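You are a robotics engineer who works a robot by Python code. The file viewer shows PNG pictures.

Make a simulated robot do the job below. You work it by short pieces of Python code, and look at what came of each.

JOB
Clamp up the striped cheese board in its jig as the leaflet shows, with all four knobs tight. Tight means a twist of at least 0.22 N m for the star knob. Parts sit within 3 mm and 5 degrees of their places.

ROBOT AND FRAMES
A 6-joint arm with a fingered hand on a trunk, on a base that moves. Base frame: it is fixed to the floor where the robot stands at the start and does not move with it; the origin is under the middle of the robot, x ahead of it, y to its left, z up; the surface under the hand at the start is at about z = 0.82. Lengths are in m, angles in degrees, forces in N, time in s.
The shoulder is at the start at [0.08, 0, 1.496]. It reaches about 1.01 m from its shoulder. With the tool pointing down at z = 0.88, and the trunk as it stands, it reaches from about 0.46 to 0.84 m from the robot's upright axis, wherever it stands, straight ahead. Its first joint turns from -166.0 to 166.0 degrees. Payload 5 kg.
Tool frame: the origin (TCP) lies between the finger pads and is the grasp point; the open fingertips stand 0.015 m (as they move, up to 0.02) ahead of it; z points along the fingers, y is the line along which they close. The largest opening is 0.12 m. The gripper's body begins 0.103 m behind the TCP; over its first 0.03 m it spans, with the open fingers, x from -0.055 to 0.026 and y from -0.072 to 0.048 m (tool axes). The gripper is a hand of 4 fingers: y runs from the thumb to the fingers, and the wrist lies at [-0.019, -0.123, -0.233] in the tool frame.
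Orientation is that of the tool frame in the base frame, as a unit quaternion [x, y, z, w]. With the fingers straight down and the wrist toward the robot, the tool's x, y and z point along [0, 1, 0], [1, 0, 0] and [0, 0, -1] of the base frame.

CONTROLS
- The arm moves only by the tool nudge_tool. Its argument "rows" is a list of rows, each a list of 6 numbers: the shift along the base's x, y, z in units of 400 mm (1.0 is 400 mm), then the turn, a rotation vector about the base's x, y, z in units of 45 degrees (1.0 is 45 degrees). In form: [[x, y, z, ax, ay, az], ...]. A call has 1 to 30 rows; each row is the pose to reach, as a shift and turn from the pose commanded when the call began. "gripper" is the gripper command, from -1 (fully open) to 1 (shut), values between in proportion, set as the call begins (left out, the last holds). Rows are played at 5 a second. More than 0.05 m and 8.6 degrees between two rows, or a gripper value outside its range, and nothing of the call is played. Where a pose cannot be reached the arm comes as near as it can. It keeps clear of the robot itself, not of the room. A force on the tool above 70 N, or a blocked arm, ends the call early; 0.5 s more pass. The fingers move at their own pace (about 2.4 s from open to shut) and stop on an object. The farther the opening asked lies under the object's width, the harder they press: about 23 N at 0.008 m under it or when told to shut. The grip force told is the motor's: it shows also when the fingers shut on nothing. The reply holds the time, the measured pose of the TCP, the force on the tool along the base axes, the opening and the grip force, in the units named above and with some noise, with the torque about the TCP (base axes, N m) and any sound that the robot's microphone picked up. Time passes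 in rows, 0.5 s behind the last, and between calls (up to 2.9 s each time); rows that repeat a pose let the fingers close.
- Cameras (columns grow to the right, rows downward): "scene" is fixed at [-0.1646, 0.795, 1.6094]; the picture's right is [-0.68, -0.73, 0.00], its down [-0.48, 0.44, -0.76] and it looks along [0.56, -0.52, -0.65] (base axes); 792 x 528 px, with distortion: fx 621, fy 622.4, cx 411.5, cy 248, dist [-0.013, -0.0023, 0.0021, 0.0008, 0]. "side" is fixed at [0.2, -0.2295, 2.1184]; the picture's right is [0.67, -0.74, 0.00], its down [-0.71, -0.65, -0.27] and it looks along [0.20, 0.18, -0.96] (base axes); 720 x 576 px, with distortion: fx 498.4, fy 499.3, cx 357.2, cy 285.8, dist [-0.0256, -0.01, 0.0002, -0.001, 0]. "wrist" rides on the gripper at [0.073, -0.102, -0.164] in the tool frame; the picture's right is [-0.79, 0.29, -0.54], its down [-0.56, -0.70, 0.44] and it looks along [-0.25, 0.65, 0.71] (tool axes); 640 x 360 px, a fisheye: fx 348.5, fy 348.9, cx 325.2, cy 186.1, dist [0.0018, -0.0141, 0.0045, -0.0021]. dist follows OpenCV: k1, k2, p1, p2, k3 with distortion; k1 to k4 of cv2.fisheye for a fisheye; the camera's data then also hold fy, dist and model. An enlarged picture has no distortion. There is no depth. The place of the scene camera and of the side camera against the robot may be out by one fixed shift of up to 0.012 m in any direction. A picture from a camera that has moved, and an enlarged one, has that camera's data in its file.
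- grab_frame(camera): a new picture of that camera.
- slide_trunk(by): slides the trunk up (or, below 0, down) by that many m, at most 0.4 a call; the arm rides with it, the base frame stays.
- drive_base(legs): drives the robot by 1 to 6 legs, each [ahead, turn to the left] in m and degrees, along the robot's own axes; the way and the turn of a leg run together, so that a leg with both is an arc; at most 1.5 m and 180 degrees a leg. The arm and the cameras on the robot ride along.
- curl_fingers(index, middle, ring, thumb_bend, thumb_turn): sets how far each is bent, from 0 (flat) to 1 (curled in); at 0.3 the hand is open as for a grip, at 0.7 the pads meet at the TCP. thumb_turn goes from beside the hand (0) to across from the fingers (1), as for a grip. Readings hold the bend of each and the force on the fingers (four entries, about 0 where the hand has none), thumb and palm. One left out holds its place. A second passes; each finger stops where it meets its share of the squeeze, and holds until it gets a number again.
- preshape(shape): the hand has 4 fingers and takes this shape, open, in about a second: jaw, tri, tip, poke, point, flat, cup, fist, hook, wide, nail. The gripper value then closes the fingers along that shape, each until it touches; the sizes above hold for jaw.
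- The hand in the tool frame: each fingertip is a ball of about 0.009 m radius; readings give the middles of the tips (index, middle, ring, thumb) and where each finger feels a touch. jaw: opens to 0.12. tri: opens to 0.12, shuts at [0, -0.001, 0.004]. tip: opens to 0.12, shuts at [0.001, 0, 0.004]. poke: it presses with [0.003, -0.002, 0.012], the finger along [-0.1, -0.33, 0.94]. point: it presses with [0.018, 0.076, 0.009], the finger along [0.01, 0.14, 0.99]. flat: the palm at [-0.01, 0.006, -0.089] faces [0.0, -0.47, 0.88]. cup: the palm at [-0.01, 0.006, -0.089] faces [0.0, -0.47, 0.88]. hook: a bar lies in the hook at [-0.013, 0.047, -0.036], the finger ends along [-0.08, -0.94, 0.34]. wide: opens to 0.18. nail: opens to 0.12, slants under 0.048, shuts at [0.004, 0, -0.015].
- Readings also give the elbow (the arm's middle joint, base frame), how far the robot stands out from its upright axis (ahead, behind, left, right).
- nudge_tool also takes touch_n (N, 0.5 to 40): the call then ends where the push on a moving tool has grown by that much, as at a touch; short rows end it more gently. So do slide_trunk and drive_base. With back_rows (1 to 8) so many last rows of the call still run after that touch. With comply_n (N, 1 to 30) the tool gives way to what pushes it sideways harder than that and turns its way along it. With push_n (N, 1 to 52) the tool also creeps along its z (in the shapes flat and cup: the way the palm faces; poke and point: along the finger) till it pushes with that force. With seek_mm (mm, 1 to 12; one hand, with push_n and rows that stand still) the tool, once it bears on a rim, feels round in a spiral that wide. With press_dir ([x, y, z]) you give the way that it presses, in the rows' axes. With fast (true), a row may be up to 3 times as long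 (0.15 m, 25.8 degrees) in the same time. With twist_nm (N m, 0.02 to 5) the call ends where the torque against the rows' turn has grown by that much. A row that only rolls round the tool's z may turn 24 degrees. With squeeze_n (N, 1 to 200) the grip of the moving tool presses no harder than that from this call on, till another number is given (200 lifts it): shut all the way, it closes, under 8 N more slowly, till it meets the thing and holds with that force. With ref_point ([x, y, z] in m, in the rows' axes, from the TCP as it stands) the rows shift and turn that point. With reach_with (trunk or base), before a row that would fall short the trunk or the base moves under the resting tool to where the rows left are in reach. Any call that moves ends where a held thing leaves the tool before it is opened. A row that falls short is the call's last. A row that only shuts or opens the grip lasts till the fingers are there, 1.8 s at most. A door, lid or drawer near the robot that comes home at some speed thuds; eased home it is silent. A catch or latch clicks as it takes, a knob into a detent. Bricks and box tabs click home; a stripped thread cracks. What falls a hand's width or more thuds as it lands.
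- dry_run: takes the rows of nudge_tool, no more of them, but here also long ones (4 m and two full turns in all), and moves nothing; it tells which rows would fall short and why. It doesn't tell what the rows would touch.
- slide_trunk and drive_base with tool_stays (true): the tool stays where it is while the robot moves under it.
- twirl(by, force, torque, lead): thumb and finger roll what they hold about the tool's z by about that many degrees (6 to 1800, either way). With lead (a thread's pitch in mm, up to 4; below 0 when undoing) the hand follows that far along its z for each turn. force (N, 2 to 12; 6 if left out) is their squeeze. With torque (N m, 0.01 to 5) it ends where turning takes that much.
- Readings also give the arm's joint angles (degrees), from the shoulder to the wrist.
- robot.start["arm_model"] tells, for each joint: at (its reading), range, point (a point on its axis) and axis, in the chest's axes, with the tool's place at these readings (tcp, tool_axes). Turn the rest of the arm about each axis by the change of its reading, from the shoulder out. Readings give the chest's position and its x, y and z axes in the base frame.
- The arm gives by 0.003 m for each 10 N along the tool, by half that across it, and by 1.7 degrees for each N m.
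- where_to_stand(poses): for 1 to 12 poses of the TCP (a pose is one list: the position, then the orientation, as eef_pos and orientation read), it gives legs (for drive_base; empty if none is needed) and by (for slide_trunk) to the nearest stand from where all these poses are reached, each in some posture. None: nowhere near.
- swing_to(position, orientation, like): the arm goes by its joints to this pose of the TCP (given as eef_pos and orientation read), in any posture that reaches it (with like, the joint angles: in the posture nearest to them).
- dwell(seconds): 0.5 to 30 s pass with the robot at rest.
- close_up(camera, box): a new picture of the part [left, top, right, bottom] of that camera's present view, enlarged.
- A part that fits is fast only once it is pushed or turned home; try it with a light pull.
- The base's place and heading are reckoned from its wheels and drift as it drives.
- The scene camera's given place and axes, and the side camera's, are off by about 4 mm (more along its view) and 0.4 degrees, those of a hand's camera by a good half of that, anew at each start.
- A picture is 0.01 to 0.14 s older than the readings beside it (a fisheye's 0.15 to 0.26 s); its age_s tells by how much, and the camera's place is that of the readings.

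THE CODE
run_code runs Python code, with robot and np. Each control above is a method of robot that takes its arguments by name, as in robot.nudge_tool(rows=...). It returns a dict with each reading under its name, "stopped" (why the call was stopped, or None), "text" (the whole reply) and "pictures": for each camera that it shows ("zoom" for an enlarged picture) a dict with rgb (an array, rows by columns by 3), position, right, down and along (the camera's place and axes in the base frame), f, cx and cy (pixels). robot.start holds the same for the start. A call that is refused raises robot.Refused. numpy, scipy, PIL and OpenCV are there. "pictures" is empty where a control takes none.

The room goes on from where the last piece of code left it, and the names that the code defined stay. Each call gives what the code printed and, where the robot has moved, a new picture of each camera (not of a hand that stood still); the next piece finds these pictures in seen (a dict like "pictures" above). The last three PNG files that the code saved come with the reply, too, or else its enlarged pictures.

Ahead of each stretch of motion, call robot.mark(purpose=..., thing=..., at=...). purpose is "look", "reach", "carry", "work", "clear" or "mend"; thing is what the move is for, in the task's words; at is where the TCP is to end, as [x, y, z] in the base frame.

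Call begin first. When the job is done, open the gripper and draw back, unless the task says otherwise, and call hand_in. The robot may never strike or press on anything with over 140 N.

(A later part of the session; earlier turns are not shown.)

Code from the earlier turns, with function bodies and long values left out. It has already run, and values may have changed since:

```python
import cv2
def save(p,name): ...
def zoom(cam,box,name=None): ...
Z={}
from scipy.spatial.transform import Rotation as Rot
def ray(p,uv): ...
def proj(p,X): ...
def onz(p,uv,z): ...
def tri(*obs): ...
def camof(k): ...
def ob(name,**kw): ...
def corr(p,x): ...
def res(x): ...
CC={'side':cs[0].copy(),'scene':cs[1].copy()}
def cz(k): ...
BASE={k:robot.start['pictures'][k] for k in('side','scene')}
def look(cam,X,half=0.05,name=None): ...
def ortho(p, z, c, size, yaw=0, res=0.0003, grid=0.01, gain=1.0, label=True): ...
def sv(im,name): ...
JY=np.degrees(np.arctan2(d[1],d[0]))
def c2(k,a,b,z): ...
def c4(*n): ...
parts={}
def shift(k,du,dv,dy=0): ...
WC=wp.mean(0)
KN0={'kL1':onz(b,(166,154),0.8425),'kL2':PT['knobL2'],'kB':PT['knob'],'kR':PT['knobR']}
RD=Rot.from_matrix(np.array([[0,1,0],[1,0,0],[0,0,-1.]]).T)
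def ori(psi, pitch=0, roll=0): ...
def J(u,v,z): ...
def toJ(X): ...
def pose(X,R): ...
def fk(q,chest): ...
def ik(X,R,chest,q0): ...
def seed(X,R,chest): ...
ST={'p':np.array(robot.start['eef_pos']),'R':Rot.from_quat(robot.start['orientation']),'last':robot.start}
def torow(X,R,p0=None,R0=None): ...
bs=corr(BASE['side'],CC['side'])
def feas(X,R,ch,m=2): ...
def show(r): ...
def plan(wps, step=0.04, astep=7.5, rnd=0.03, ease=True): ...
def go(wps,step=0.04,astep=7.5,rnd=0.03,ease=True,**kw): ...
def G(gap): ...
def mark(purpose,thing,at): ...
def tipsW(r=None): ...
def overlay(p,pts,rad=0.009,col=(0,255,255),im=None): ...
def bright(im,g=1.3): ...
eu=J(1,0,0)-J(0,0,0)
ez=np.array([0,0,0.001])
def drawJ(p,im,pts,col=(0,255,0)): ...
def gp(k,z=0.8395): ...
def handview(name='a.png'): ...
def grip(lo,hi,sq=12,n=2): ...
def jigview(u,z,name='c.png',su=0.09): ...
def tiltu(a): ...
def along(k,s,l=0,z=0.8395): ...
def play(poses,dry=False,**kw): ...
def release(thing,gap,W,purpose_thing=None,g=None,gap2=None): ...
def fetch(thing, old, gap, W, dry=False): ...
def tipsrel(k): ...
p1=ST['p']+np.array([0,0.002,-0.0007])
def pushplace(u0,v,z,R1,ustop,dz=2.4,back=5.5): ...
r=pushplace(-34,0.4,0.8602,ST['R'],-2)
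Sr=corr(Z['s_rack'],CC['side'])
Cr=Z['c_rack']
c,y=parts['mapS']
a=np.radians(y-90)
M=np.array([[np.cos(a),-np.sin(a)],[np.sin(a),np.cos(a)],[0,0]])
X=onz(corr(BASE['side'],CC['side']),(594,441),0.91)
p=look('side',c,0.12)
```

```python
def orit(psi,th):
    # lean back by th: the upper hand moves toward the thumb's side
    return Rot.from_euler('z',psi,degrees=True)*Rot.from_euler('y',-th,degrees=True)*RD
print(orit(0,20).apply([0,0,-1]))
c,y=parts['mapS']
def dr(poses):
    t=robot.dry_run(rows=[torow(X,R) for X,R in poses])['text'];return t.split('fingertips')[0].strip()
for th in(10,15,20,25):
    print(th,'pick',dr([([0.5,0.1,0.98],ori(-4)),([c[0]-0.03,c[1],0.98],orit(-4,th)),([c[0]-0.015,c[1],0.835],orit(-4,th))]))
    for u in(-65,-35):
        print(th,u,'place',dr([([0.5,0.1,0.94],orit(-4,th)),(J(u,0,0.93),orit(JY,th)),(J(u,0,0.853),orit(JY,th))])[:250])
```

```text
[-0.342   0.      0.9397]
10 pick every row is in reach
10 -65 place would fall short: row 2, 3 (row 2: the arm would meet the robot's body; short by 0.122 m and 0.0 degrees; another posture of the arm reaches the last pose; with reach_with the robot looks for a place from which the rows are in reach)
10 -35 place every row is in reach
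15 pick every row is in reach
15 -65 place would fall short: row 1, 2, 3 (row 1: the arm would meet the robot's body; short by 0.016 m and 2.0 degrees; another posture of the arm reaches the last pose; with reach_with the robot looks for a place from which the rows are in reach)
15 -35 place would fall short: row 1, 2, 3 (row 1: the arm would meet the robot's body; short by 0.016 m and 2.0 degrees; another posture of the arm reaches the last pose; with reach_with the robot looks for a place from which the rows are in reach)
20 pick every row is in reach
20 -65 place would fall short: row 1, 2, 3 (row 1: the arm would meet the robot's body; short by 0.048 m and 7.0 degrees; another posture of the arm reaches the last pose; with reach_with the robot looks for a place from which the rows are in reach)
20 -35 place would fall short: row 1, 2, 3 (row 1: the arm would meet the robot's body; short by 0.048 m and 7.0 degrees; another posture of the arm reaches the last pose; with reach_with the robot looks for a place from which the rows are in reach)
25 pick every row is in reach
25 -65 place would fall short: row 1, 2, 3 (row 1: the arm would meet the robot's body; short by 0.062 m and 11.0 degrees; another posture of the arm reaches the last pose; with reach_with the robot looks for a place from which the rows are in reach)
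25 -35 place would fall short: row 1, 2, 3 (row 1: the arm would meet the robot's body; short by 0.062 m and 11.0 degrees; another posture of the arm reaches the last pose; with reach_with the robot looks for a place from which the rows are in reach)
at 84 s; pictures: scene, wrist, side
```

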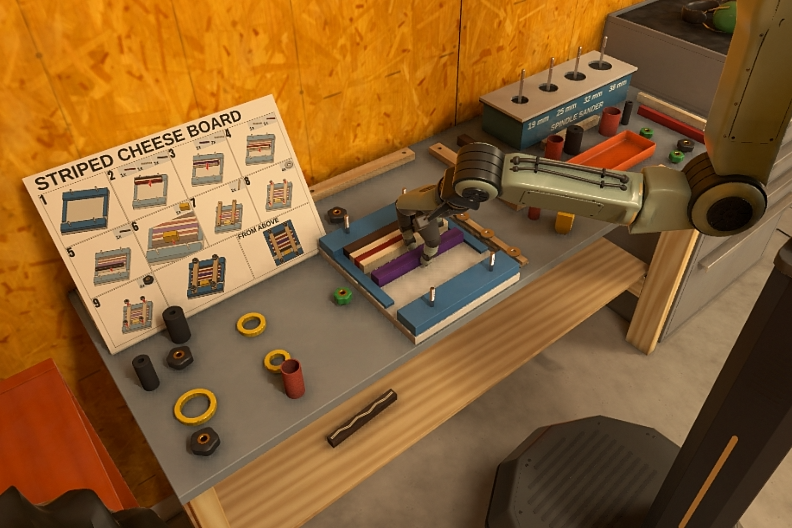

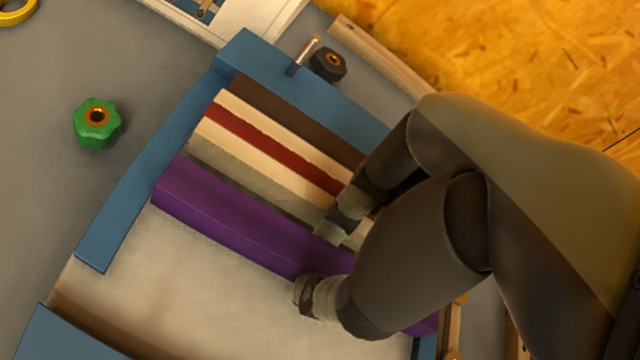

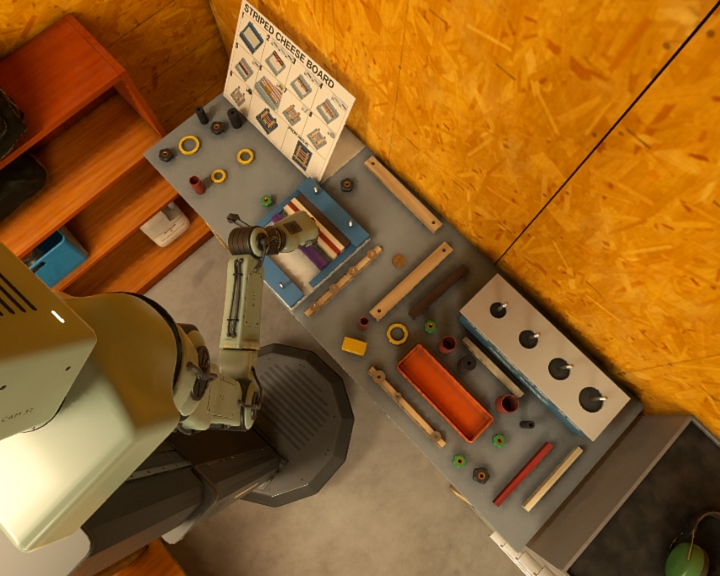

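```python
def info(X,R,dx=0,dz=0):
    ch=np.array([dx,0,1.4943+dz]);X=np.array(X,float);q,e=ik(X,R,ch,seed(X,R,ch));p=fk(q,ch)[2]
    return q,e,p[2]-ch,p[2]
for th,u in((10,-35),(10,-65),(0,-80),(15,-35)):
    q,e,el,_=info(J(u,0,0.93),orit(JY,th));print(th,u,q.round(),el.round(3))
print(info([0.5,0.1,0.94],orit(-4,15))[2],info([0.5,0.1,0.94],orit(-4,10))[2])
T2={'pl6':(J(-45,0,0.853),orit(JY,22)),'pl6h':(J(-45,0,0.93),orit(JY,22)),'redR':(gp('redR'),ori(-98)),'mapR':(gp('mapR'),ori(-98)),'walB':(gp('walB'),ori(-100)),'walBh':(gp('walB',0.92),ori(-100)),
'pl9':(J(-60,0,0.87),ori(-8)),'wedge':(WC,ori(26)),'wedgeh':(WC+ez*70,ori(26)),'wpl':(J(-78,0,0.87),ori(-4)),'wplh':(J(-78,0,0.93),ori(-4)),'caulA':(gp('caulA'),orit(-5,20)),'caulB':(gp('caulB'),ori(-94)),'caulB+':(gp('caulB'),ori(86)),'caulRh':(J(0,-68,0.925),ori(86)),'kL1':(KN0['kL1'],ori(55)),'kL2':(KN0['kL2'],ori(45)),'kR':(KN0['kR'],ori(-55)),'NR':(J(-122,-68,0.885),ori(20)),'NRh':(J(-122,-68,0.925),ori(20))}
for dx in(-0.10,-0.14):
  for dz in(-0.08,-0.14,-0.2):
    s=''
    for k,(X,R) in T2.items():
        q,e,el,elw=info(X,R,dx,dz);f=''
        if e>1 or q[2]<14: f+='S'
        if q[2]>145: f+='E'
        if abs(q[4])>113: f+='W'
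        if el[0]<0.02 and abs(el[1])<0.16: f+='B(%.3f,%.2f)'%(el[0],el[1])
        if f: s+=' %s:%s'%(k,f)
    print(dx,dz,s)
print([onz(bs,uv,0.0) for uv in[(160,545),(177,570),(230,575),(330,575)]])
zoom('side',[90,440,330,576],'a.png')
```

```text
10 -35 [-48. -16. 120. -37. -75.  53.] [ 0.03  -0.056 -0.402]
10 -65 [-54. -19. 122. -39. -77.  58.] [ 0.025 -0.075 -0.398]
0 -80 [-49. -16. 124. -29. -85.  50.] [ 0.031 -0.057 -0.402]
15 -35 [-51. -18. 119. -43. -72.  59.] [ 0.025 -0.068 -0.399]
[ 0.0032 -0.0299 -0.4005] [ 0.0199 -0.0216 -0.4038]
-0.1 -0.08  mapR:S kL2:S NR:B(0.010,-0.02)
-0.1 -0.14  mapR:S caulRh:W kL2:S
-0.1 -0.2  walBh:W wedgeh:W wplh:W caulRh:W kL2:S NRh:E
-0.14 -0.08  mapR:S caulB+:S kL1:S kL2:S
-0.14 -0.14  mapR:S kL2:S
-0.14 -0.2  mapR:S wedgeh:W caulRh:W kL2:S
[array([-0.6506,  0.0269,  0.    ]), array([-0.666 , -0.0869,  0.    ]), array([-0.5395, -0.2494,  0.    ]), array([-0.2813, -0.5319,  0.    ])]
at 84 s; pictures: a.png
```

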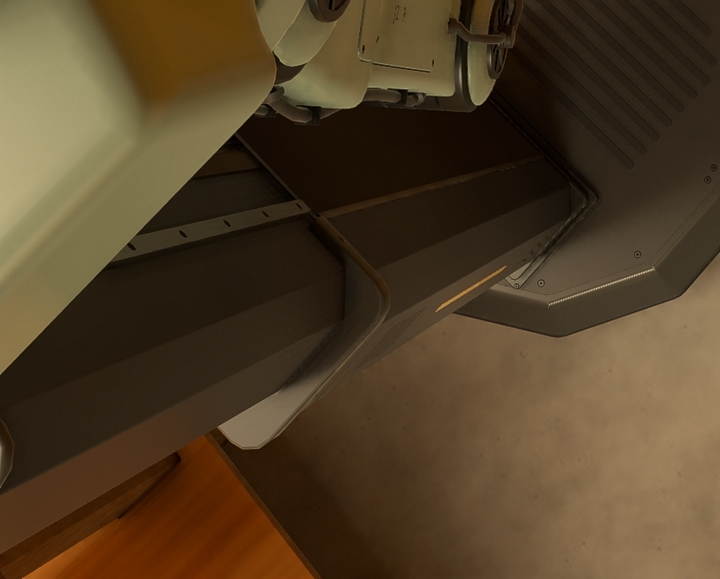

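```python
p=zoom('side',[80,480,200,576]);sv(bright(p['rgb'],3.5),'a.png')
p=robot.grab_frame(camera='side')['pictures']['side'];sv(cv2.resize(bright(p['rgb'],2.2),None,fx=1.6,fy=1.6,interpolation=cv2.INTER_CUBIC),'b.png')
for z in(0,0.4,0.75,0.9): print(z,[onz(bs,uv,z).round(3) for uv in[(160,540),(188,575)]])
```

```text
0 [array([-0.638,  0.04 ,  0.   ]), array([-0.649, -0.131,  0.   ])]
0.4 [array([-0.479, -0.011,  0.4  ]), array([-0.488, -0.15 ,  0.4  ])]
0.75 [array([-0.34 , -0.056,  0.75 ]), array([-0.347, -0.166,  0.75 ])]
0.9 [array([-0.281, -0.075,  0.9  ]), array([-0.287, -0.173,  0.9  ])]
at 84 s; pictures: a.png, b.png
```

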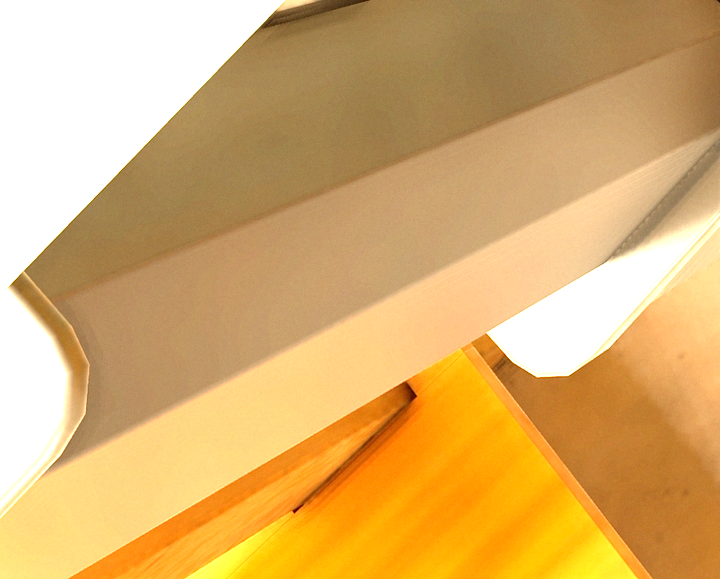

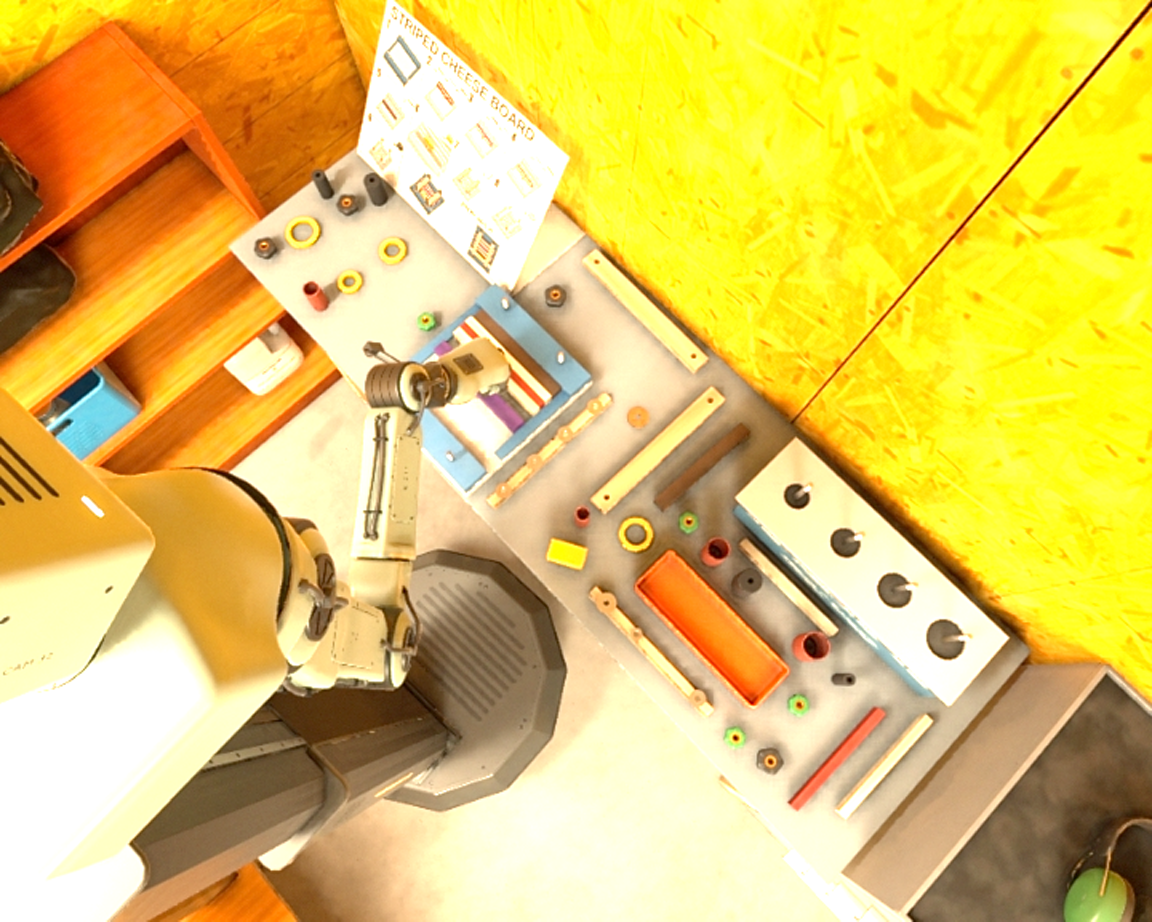

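```python
def emu(X,R,dx,dz):
    X=np.array(X,float)-[dx,0,dz]
    mid=np.array([0.6,0.1,X[2]]);a=np.arctan2(X[1],X[0]-0.08)
    t=dr([(mid,ori(0)),(np.array([0.08+0.5*np.cos(a),0.5*np.sin(a),X[2]]),ori(np.degrees(a))),(X,R)])
    if t.startswith('every'): return '.'
    if 'row 3' not in t and ', 3' not in t: return '.'
    return 'B' if 'body' in t else 'S' if 'stretched' in t else 'W' if 'joint 5' in t else 'E'
for dx in(-0.07,-0.09):
  for dz in(-0.1,-0.15,-0.2):
    s=''
    for k,(X,R) in T2.items():
        f=emu(X,R,dx,dz)
        if f!='.': s+=' %s:%s'%(k,f)
    print(dx,dz,s,'NR',''.join(emu(J(-122,-68,0.885),ori(p),dx,dz) for p in range(-45,106,15)))
```

```text
-0.07 -0.1  mapR:S kL2:S NR:B NR ...BBB....W
-0.07 -0.15  caulRh:W NRh:E NR W........WW
-0.07 -0.2  walBh:W wedgeh:W caulRh:W NR:E NRh:E NR WW.EEE..WWW
-0.09 -0.1  mapR:S kL2:S NR ..........W
-0.09 -0.15  caulRh:W kL2:S NR W........WW
-0.09 -0.2  walBh:W wedgeh:W caulRh:W NRh:E NR WW......WWW
at 84 s; pictures: scene, wrist, side
```

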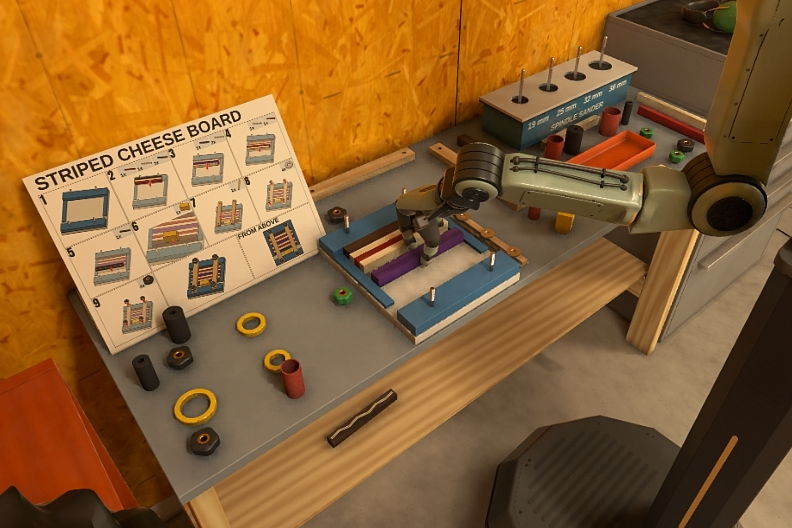

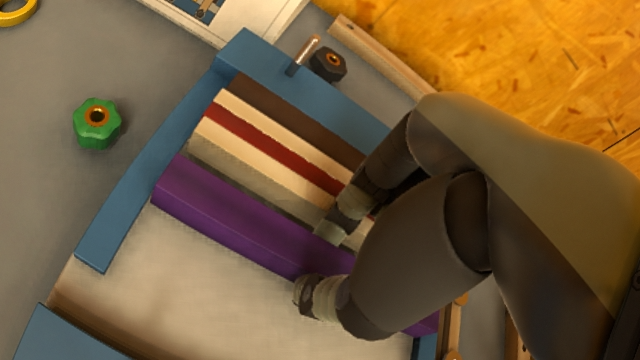

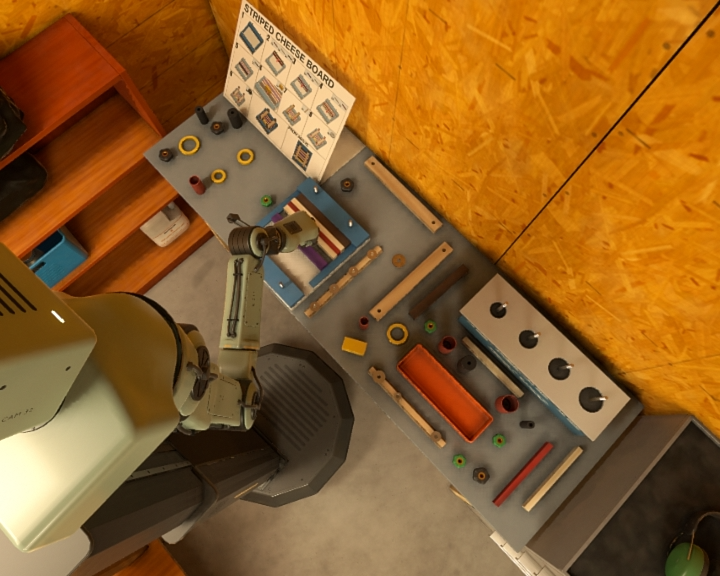

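```python
p1=ST['p'].copy();R=ST['R']
mark('clear','purple strip',[0.50,0.06,0.96])
P=[(p1-eu*1,R),(p1-eu*1.5+ez*1,R),(p1-eu*1.5+ez*10,R)]
ST['p']=P[-1][0];P+=plan([(p1+ez*75,None),([0.50,0.06,0.96],ori(-4))]);ST['p']=p1
r=play(P,gripper=G(0.029))
REF={'r':dict(ST['last'])}
REF['w']=zoom('wrist',[0,0,330,360]);REF['base_s']=corr(zoom('side',[200,340,370,510]),CC['side']);REF['base_c']=corr(zoom('scene',[480,400,720,528]),CC['scene']);REF['hand_s']=look('side',ST['p']+[-0.03,0,0.12],0.06);REF['hand_c']=look('scene',ST['p']+[0,0,0.05],0.06)
jigview(5,0.859,su=0.10)
mark('reach','third light strip',[0.50,0.06,0.96])
r=robot.drive_base(legs=[[-0.08,0]],tool_stays=True);show(r);print(r['robot x, y, heading'],r['chest position'],r['chest axes'],REF['r']['chest position'],REF['r']['chest axes'])
r=robot.slide_trunk(by=-0.15,tool_stays=True);show(r);print(r['robot x, y, heading'],r['chest position'],r['chest axes'],r['joint angles'],r['elbow'])
```

```text
t 86.1 stop: None pos [0.5022 0.0615 0.9598] dcmd [ 2.2  1.5 -0.2] [ 0.2 -0.2  0. ] F [0.4, 0.3, -0.9] T [0.03, 0.02, 0.02] gap 0.0302 grip 0.0 ff [0.0, 0.1, 0.1, 0.0, 0.0, 0.1]
    {"joints allow a turn about the tool's z of": [70.0, -100.0]}
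t 88.5 stop: None pos [0.5012 0.0614 0.9603] dcmd [1.2 1.4 0.3] [-0.  -0.2 -0.1] F [0.5, 0.4, 0.3] T [-0.02, -0.01, 0.02] gap 0.0302 grip 0.0 ff [0.0, 0.1, 0.0, 0.0, 0.0, 0.0]
[-0.0776, -0.0008, -0.2] [-0.0799, -0.001, 1.4959] [[1.0, -0.0005, 0.0001], [0.0005, 1.0, 0.0], [-0.0001, 0.0, 1.0]] [-0.0002, -0.0005, 1.4963] [[1.0, 0.0, 0.0], [0.0, 1.0, -0.0001], [0.0, 0.0001, 1.0]]
t 91.2 stop: None pos [0.5013 0.0616 0.9606] dcmd [1.3 1.6 0.6] [-0.  -0.2 -0.1] F [0.4, 0.5, -0.5] T [0.02, 0.03, 0.04] gap 0.0302 grip 0.0 ff [0.0, 0.1, 0.1, 0.0, 0.0, 0.0]
[-0.0776, -0.0008, -0.2] [-0.0795, 0.0005, 1.3493] [[1.0, -0.0004, 0.0], [0.0004, 1.0, 0.0], [0.0, 0.0, 1.0]] [-7.6, 12.8, 0.0, 126.5, -7.2, -102.6, 7.8] [0.1284, 0.0164, 0.9598]
at 91 s; pictures: scene, wrist, side, c.png
```

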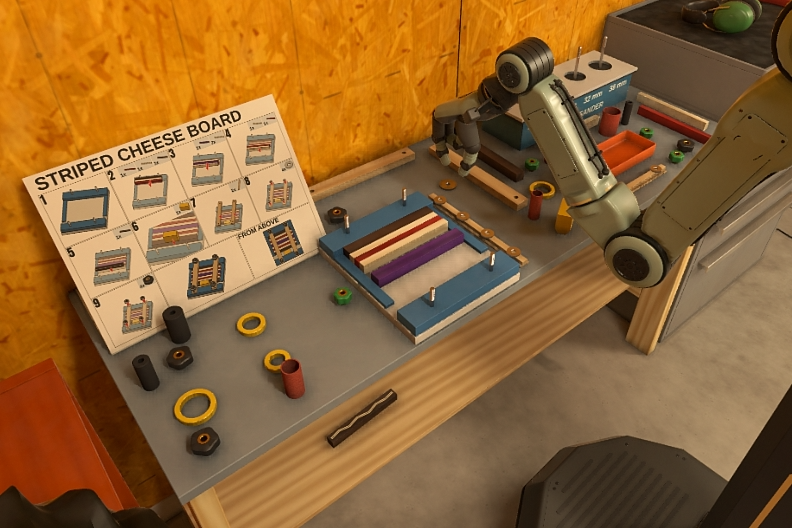

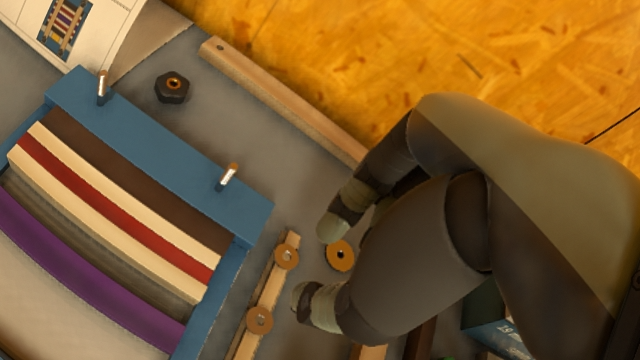

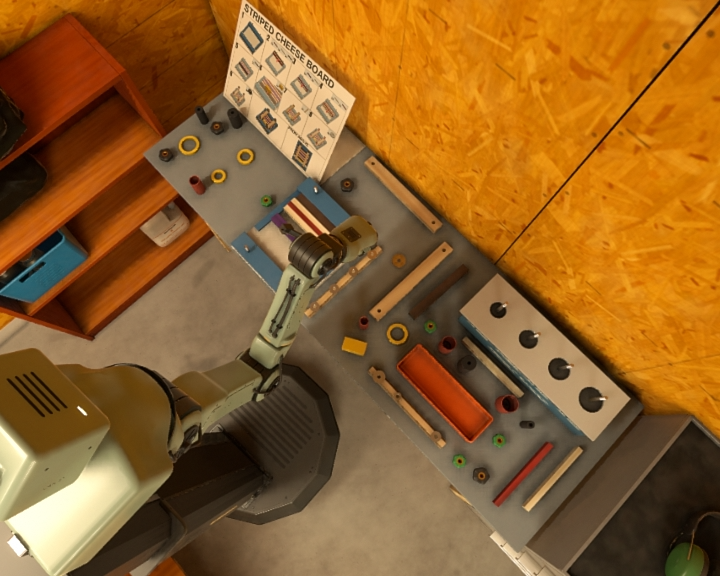

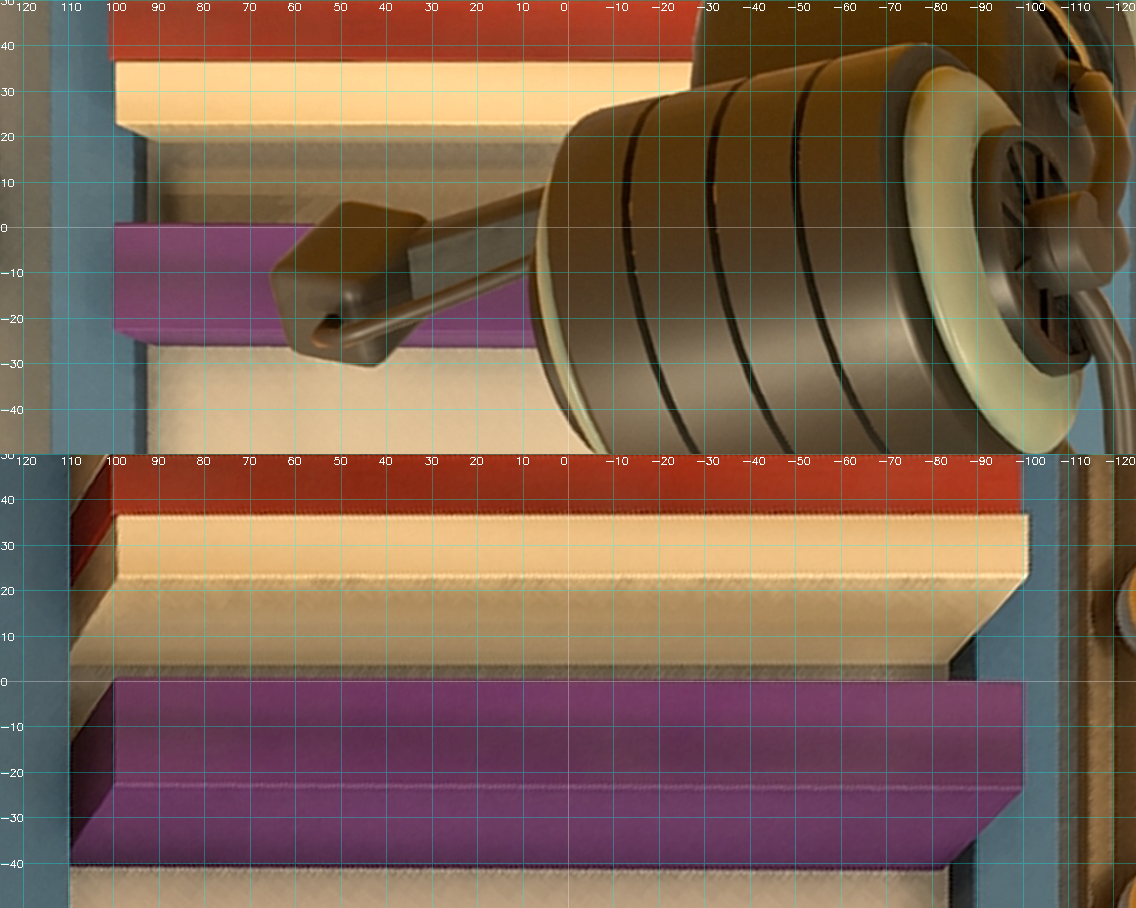

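```python
A={'hand_s':look('side',ST['p']+[-0.03,0,0.12],0.06),'hand_c':look('scene',ST['p']+[0,0,0.05],0.06)}
sv(np.vstack([np.hstack([cv2.resize(x[k]['rgb'],(660,480)) for x in(REF,A)]) for k in('hand_s','hand_c')]),'a.png')
def track(p0,p1,uv,h=35,s=25):
    a=cv2.cvtColor(p0['rgb'],cv2.COLOR_RGB2GRAY).astype(np.float32);b=cv2.cvtColor(p1['rgb'],cv2.COLOR_RGB2GRAY).astype(np.float32)
    u,v=int(uv[0]),int(uv[1]);m=cv2.matchTemplate(b[v-h-s:v+h+s,u-h-s:u+h+s],a[v-h:v+h,u-h:u+h],cv2.TM_CCOEFF_NORMED)
    j,i=np.unravel_index(m.argmax(),m.shape);f=lambda l,c,r:0.5*(l-r)/(l-2*c+r)
    return np.array([i-s+f(*m[j,i-1:i+2]),j-s+f(*m[j-1:j+2,i])]),m.max()
Aw=zoom('wrist',[0,0,330,360]);sv(np.hstack([REF['w']['rgb'],Aw['rgb']]),'b.png')
rows=[];rhs=[]
for k,X in(('hand_s',ST['p']+[0.0,-0.01,0.13]),('hand_c',ST['p']+[0.04,0,0.05])):
    uv=proj(REF[k],X)[0];d,sc=track(REF[k],A[k],uv);print(k,uv,d,sc)
    Jc=np.array([(proj(REF[k],X+e*0.001)[0]-uv) for e in np.eye(3)]).T;rows.append(Jc);rhs.append(d)
D=np.linalg.lstsq(np.vstack(rows),np.concatenate(rhs),rcond=None)[0]
print('seen shift mm',D,'read shift',(np.array(ST['last']['eef_pos'])-REF['r']['eef_pos'])*1000,np.degrees((Rot.from_quat(ST['last']['orientation'])*Rot.from_quat(REF['r']['orientation']).inv()).as_rotvec()))
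Z['w_C']=Aw
```

```text
hand_s [434.5006 239.9922] [-0.7031 -0.291 ] 0.9944009
hand_c [303.7972 213.8101] [ 0.9721 -1.7115] 0.98412406
seen shift mm [-0.3694  0.0189  0.7954] read shift [-0.9  0.1  0.8] [-0.1618  0.0058 -0.1622]
at 91 s; pictures: a.png, b.png
```

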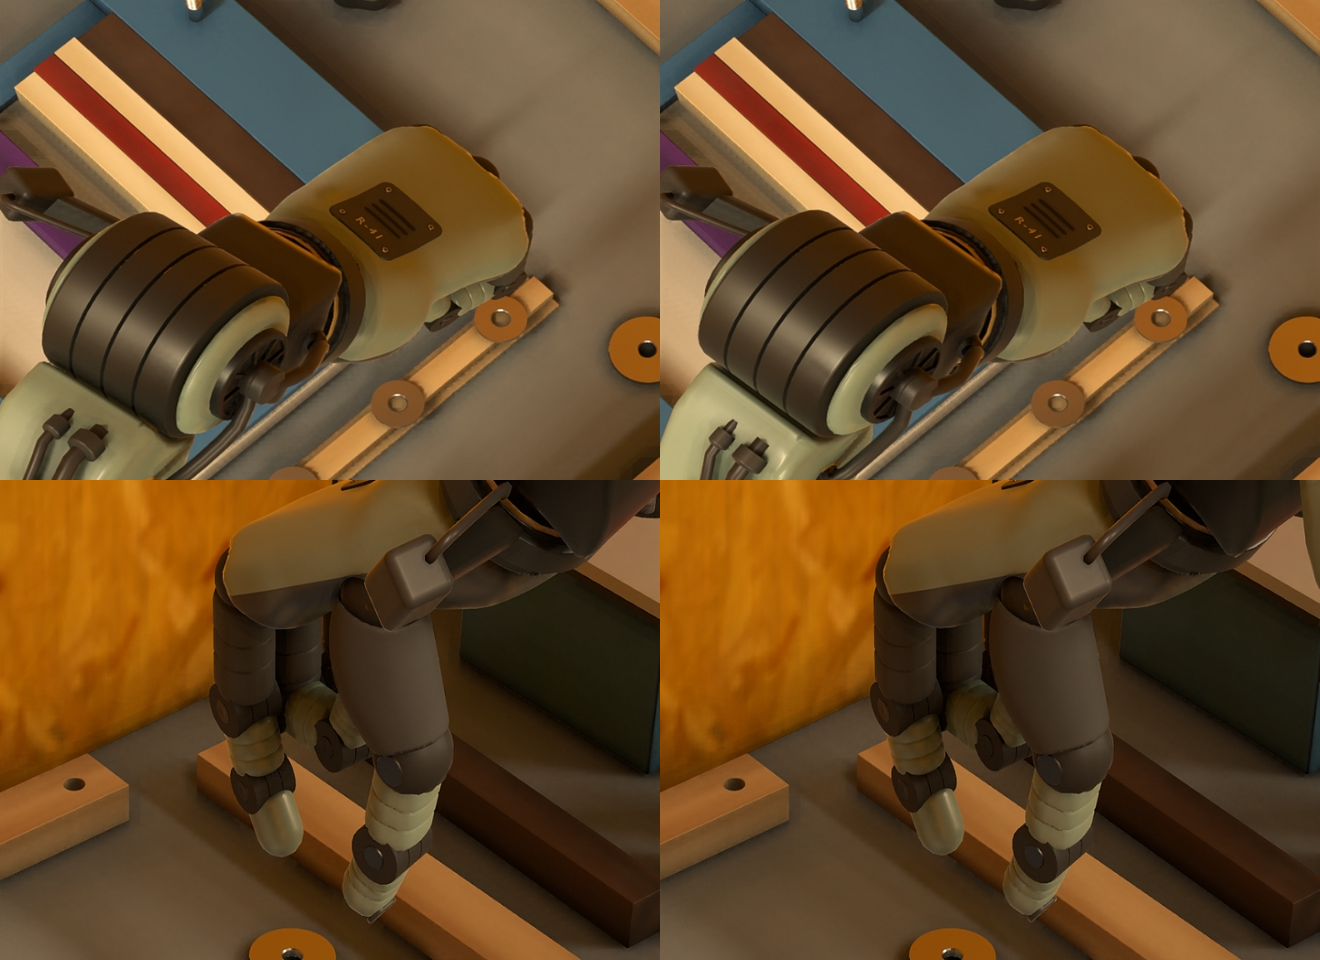

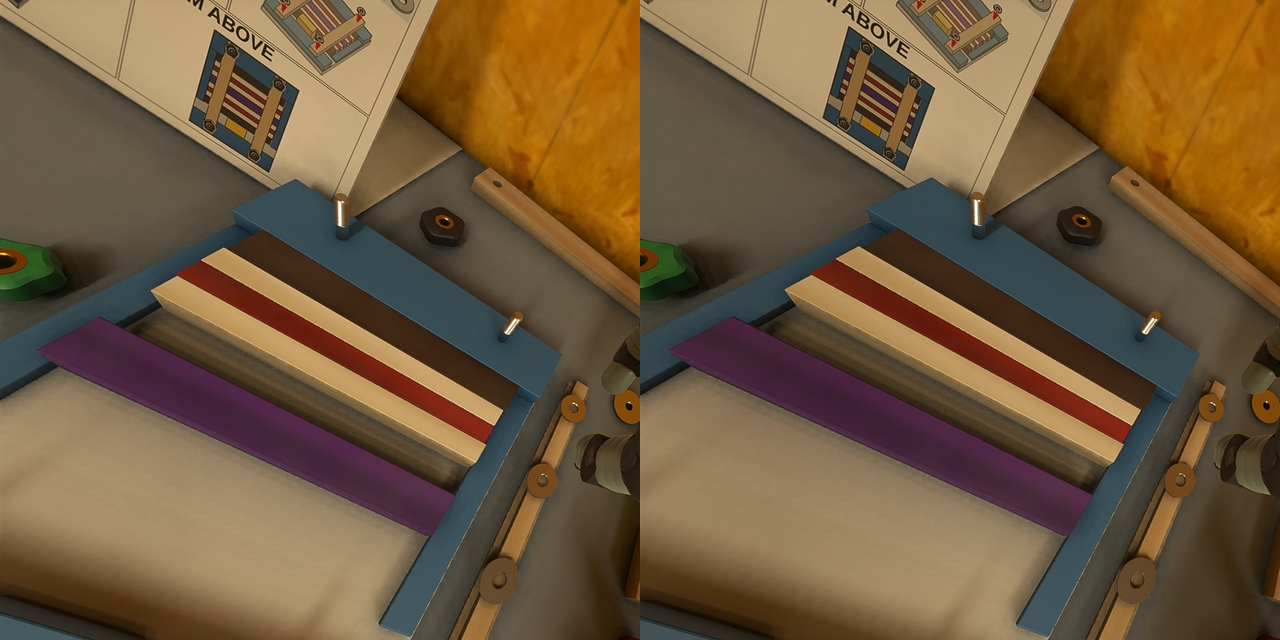

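```python
print(ST['last']['bend'],ST['last']['fingertips'])
r=robot.curl_fingers(index=0.47,thumb_bend=0.76);show(r);print(r['bend'],r['fingertips'])
pc=look('scene',ST['p']+[0,0,0.04],0.05);pw=zoom('wrist',[280,90,480,340])
sv(overlay(pc,tipsW(),im=bright(pc['rgb'],1.8)),'a.png');sv(overlay(pw,tipsW()[[0,3]],im=bright(pw['rgb'],1.8)),'b.png')
```

```text
[0.6, 0.93, 0.95, 0.59, 1.0] [[0.0014, 0.0226, 0.005], [-0.0109, -0.004, -0.0554], [-0.0336, -0.0078, -0.0667], [0.0004, -0.0252, 0.0034]]
t 92.5 stop: None pos [0.5013 0.0616 0.9601] dcmd [1.3 1.6 0.1] [-0.  -0.2 -0.1] F [0.0, -0.6, -0.5] T [-0.02, 0.02, -0.01] gap 0.02 grip 0.1 ff [0.1, 0.1, 0.0, 0.1, 0.1, 0.1]
    {'mean force': [-0.01, -0.22, 0.19]}
[0.51, 0.93, 0.95, 0.77, 1.0] [[0.0069, 0.0372, 0.0044], [-0.0109, -0.004, -0.0554], [-0.0336, -0.0078, -0.0667], [0.0029, 0.0024, -0.0013]]
at 92 s; pictures: scene, wrist, side, a.png, b.png
```

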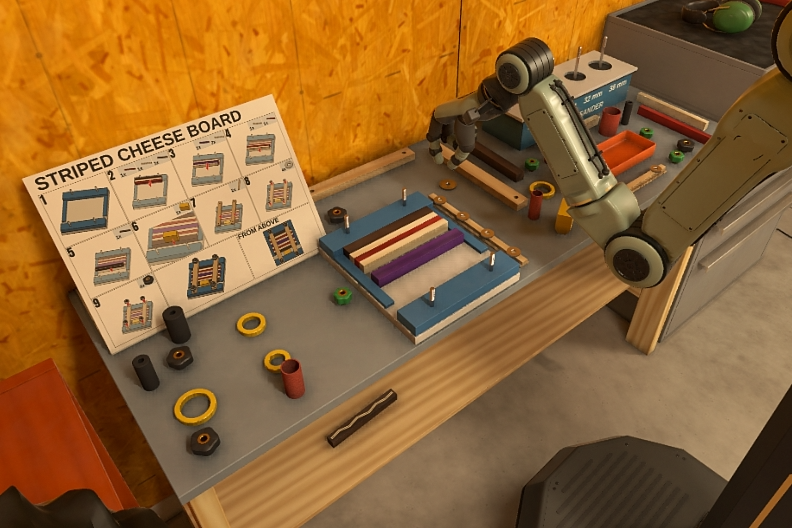

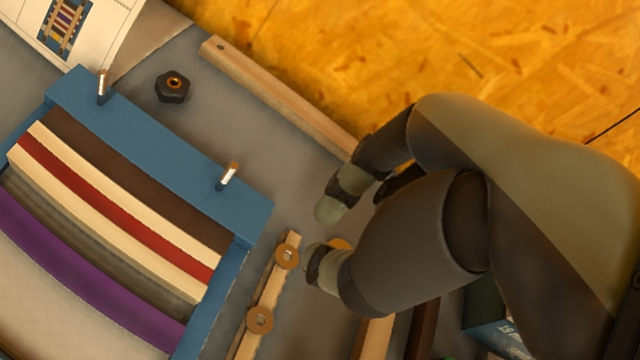

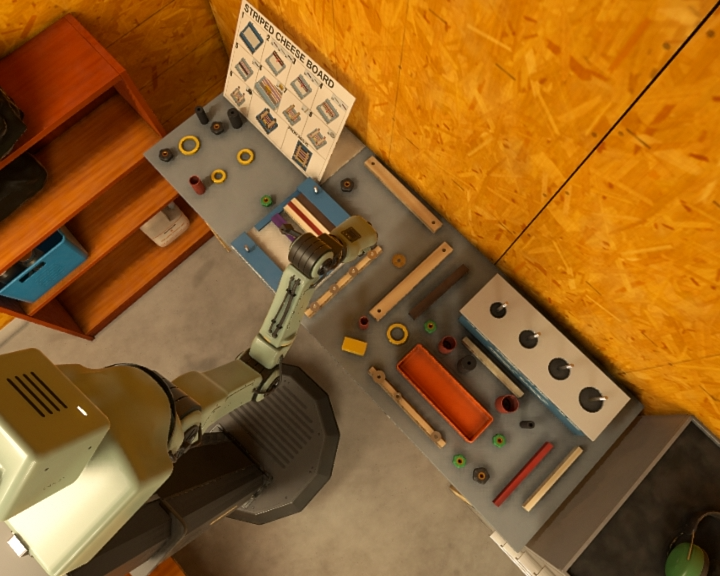

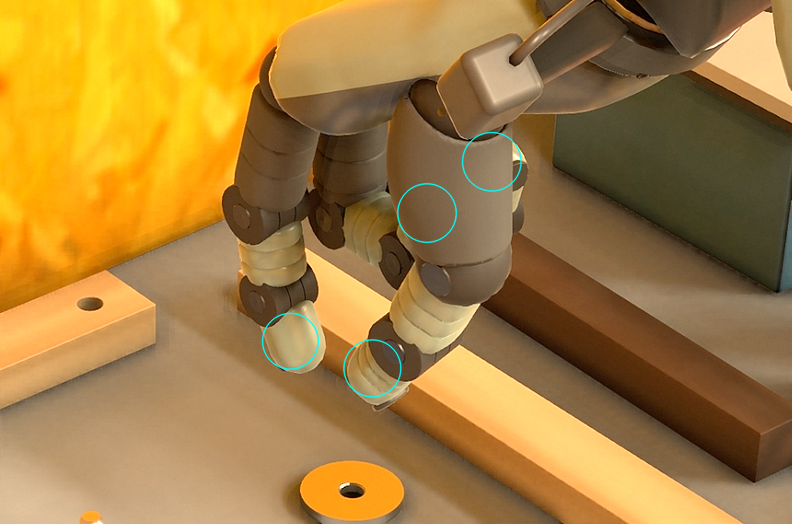

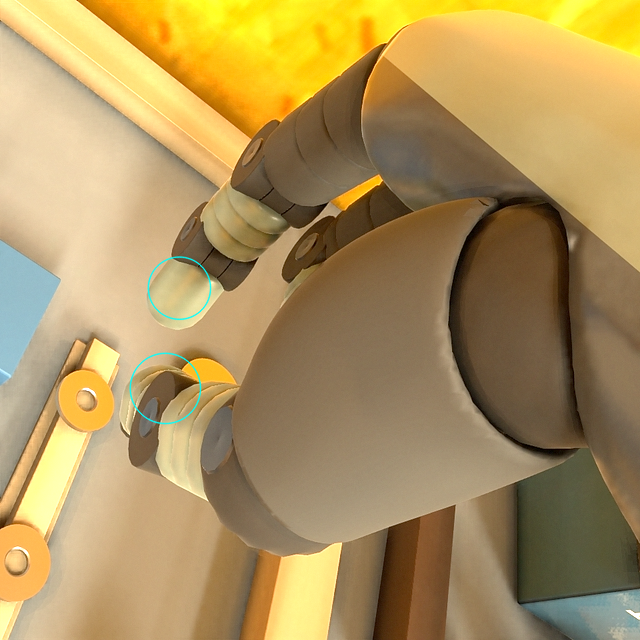

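```python
Rm=Rot.from_quat(ST['last']['orientation']);pe=np.array(ST['last']['eef_pos'])
def toolplane(p,uv,x):
    o,d=ray(p,uv);o=Rm.inv().apply(o-pe);d=Rm.inv().apply(d);return (o+d*(x-o[0])/d[0])*1000
for n,a,b,x in[('DIP',(256,302),(186,227),0.018),('PIP',(243,216),(254,150),0.018),('thIP',(389,352),(146,428),0.015),('thMCP',(432,278),(217,441),0.016),('midPIP',(328,216),(307,246),0.0)]:
    X,e=tri((pc,a),(pw,b));print(n,(Rm.inv().apply(X-pe)*1000).round(1),e,toolplane(pc,a,x).round(1),toolplane(pw,b,x).round(1))
for uv in[(260,65),(276,40),(222,205),(238,295)]: print(uv,toolplane(pc,uv,0.018).round(1))
```

```text
DIP [ 18.2  41.6 -12.8] [0.0003, 0.0003] [ 18.   41.5 -12.5] [ 18.   42.5 -12.3]
PIP [ 20.9  46.  -44. ] [0.0009, 0.0009] [ 18.   48.7 -40.6] [ 18.   54.6 -38.2]
thIP [ 14.7 -20.8 -23.2] [0.0022, 0.0022] [ 15.  -17.8 -22.4] [ 15.  -24.7 -26.9]
thMCP [ 16.1 -37.  -58.4] [0.0008, 0.0008] [ 16.  -35.8 -57.9] [ 16.  -38.  -59.1]
midPIP [ -2.6  32.5 -41.2] [0.0009, 0.0009] [  0.   28.8 -43.1] [  0.   28.7 -45.8]
(260, 65) [ 18.   42.2 -96.3]
(276, 40) [  18.    35.2 -107.6]
(222, 205) [ 18.   58.9 -39.8]
(238, 295) [ 18.   50.3 -10.8]
at 92 s; pictures: none, as the robot has not moved
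```

```python
r=robot.curl_fingers(index=0.45,thumb_bend=0.81);show(r);print(r['bend'],r['fingertips'])
c,y=parts['mapS']
ps=look('side',[0.42,-0.36,0.85],0.13,'a.png');pc=look('scene',[0.42,-0.36,0.85],0.1,'b.png')
pk=look('scene',ST['p']+[0,0,0.04],0.05);sv(overlay(pk,tipsW(),im=bright(pk['rgb'],1.8)),'c.png')
```

```text
t 93.4 stop: None pos [0.5013 0.0616 0.96  ] dcmd [1.3 1.6 0. ] [-0.  -0.2 -0.1] F [0.4, -0.1, 0.9] T [-0.01, 0.0, 0.0] gap 0.0203 grip 0.1 ff [0.0, 0.1, 0.0, 0.0, 0.0, 0.1]
    {'mean force': [0.1, 0.08, -0.03]}
[0.45, 0.93, 0.95, 0.79, 1.0] [[0.008, 0.0458, 0.0049], [-0.0109, -0.004, -0.0554], [-0.0336, -0.0078, -0.0667], [0.0057, 0.0143, -0.0081]]
at 93 s; pictures: scene, wrist, side, a.png, b.png, c.png
```

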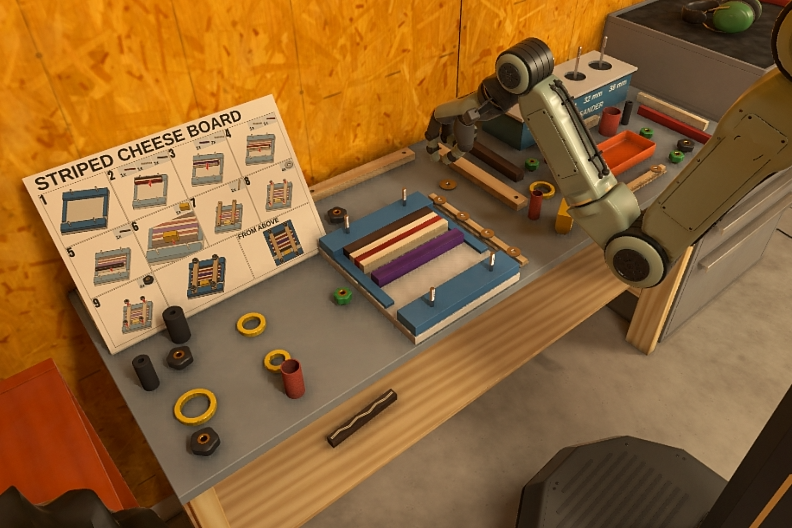

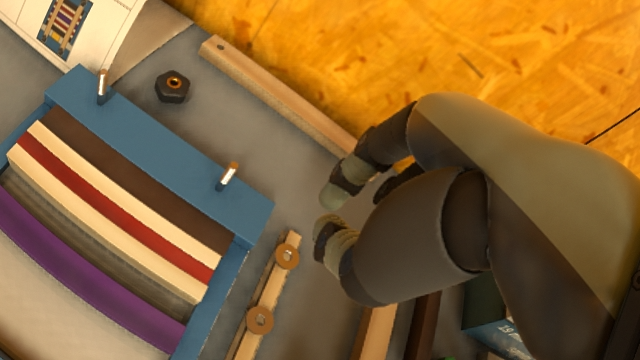

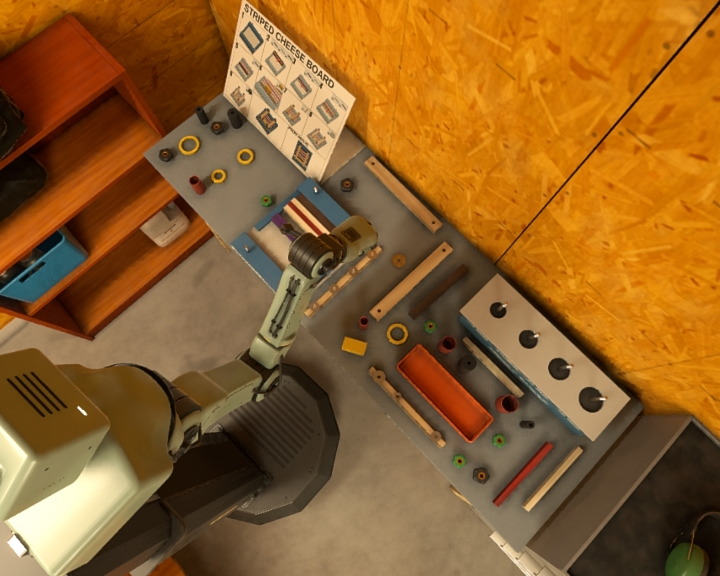

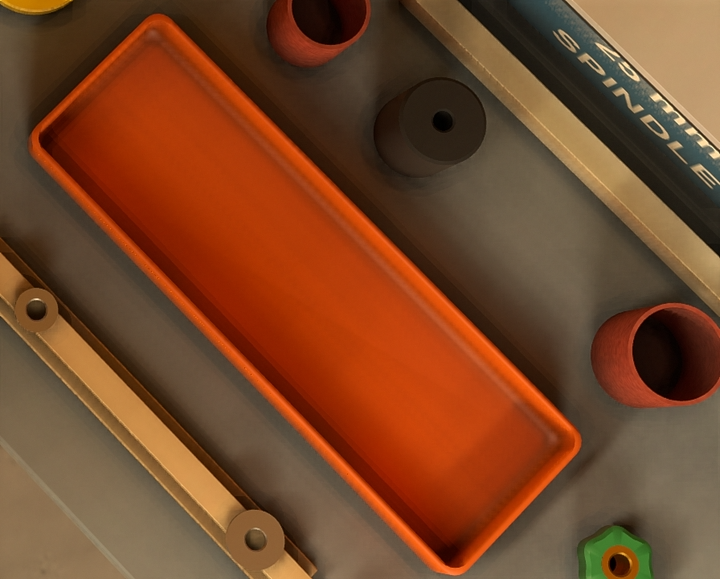

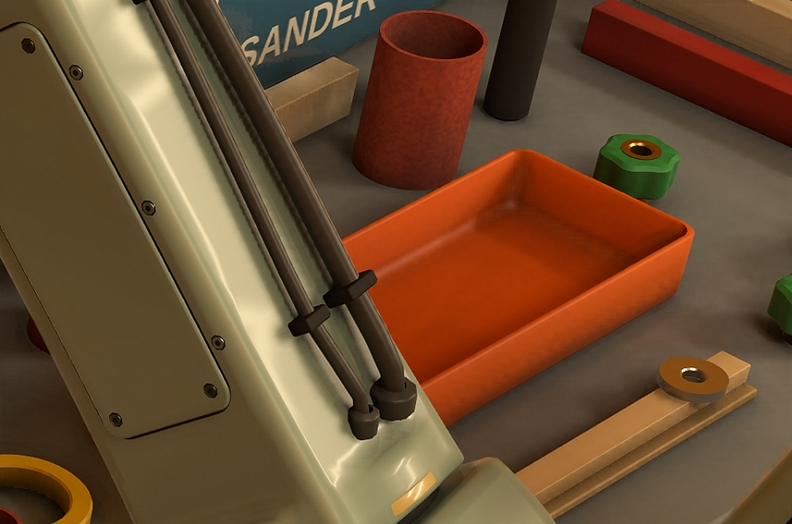

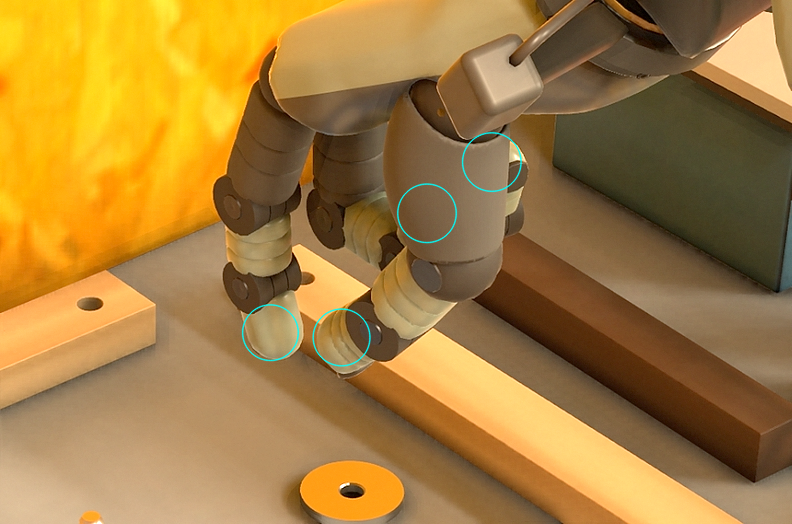

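```python
X,e=tri((ps,(579,441)),(pc,(524,152)));a=np.radians(y-90);M=np.array([[np.cos(a),-np.sin(a)],[np.sin(a),np.cos(a)],[0,0]]);print('tray',X,e,(X-c)@M*1000)
r=robot.curl_fingers(thumb_bend=0.78);show(r);print(r['bend'],r['fingertips'])
pk=look('scene',ST['p']+[0,0,0.04],0.05);sv(overlay(pk,tipsW(),im=bright(pk['rgb'],1.8)),'c.png')
ft=np.array(r['fingertips'])*1000;print(np.linalg.norm(ft[0]-ft[3]))
```

```text
tray [ 0.4337 -0.472   0.8481] [0.0004, 0.0004] [-98.1787 -86.1998]
t 94.3 stop: None pos [0.5013 0.0616 0.96  ] dcmd [1.3 1.6 0. ] [-0.  -0.2 -0.1] F [0.0, -0.7, 0.0] T [-0.01, 0.0, -0.01] gap 0.0243 grip 0.0 ff [0.0, 0.0, 0.1, 0.0, 0.0, 0.0]
    {'mean force': [-0.07, 0.02, 0.12]}
[0.45, 0.93, 0.95, 0.78, 1.0] [[0.008, 0.0458, 0.0049], [-0.0109, -0.004, -0.0554], [-0.0336, -0.0078, -0.0667], [0.0044, 0.0077, -0.0043]]
39.36000508130048
at 94 s; pictures: scene, wrist, side, c.png
```

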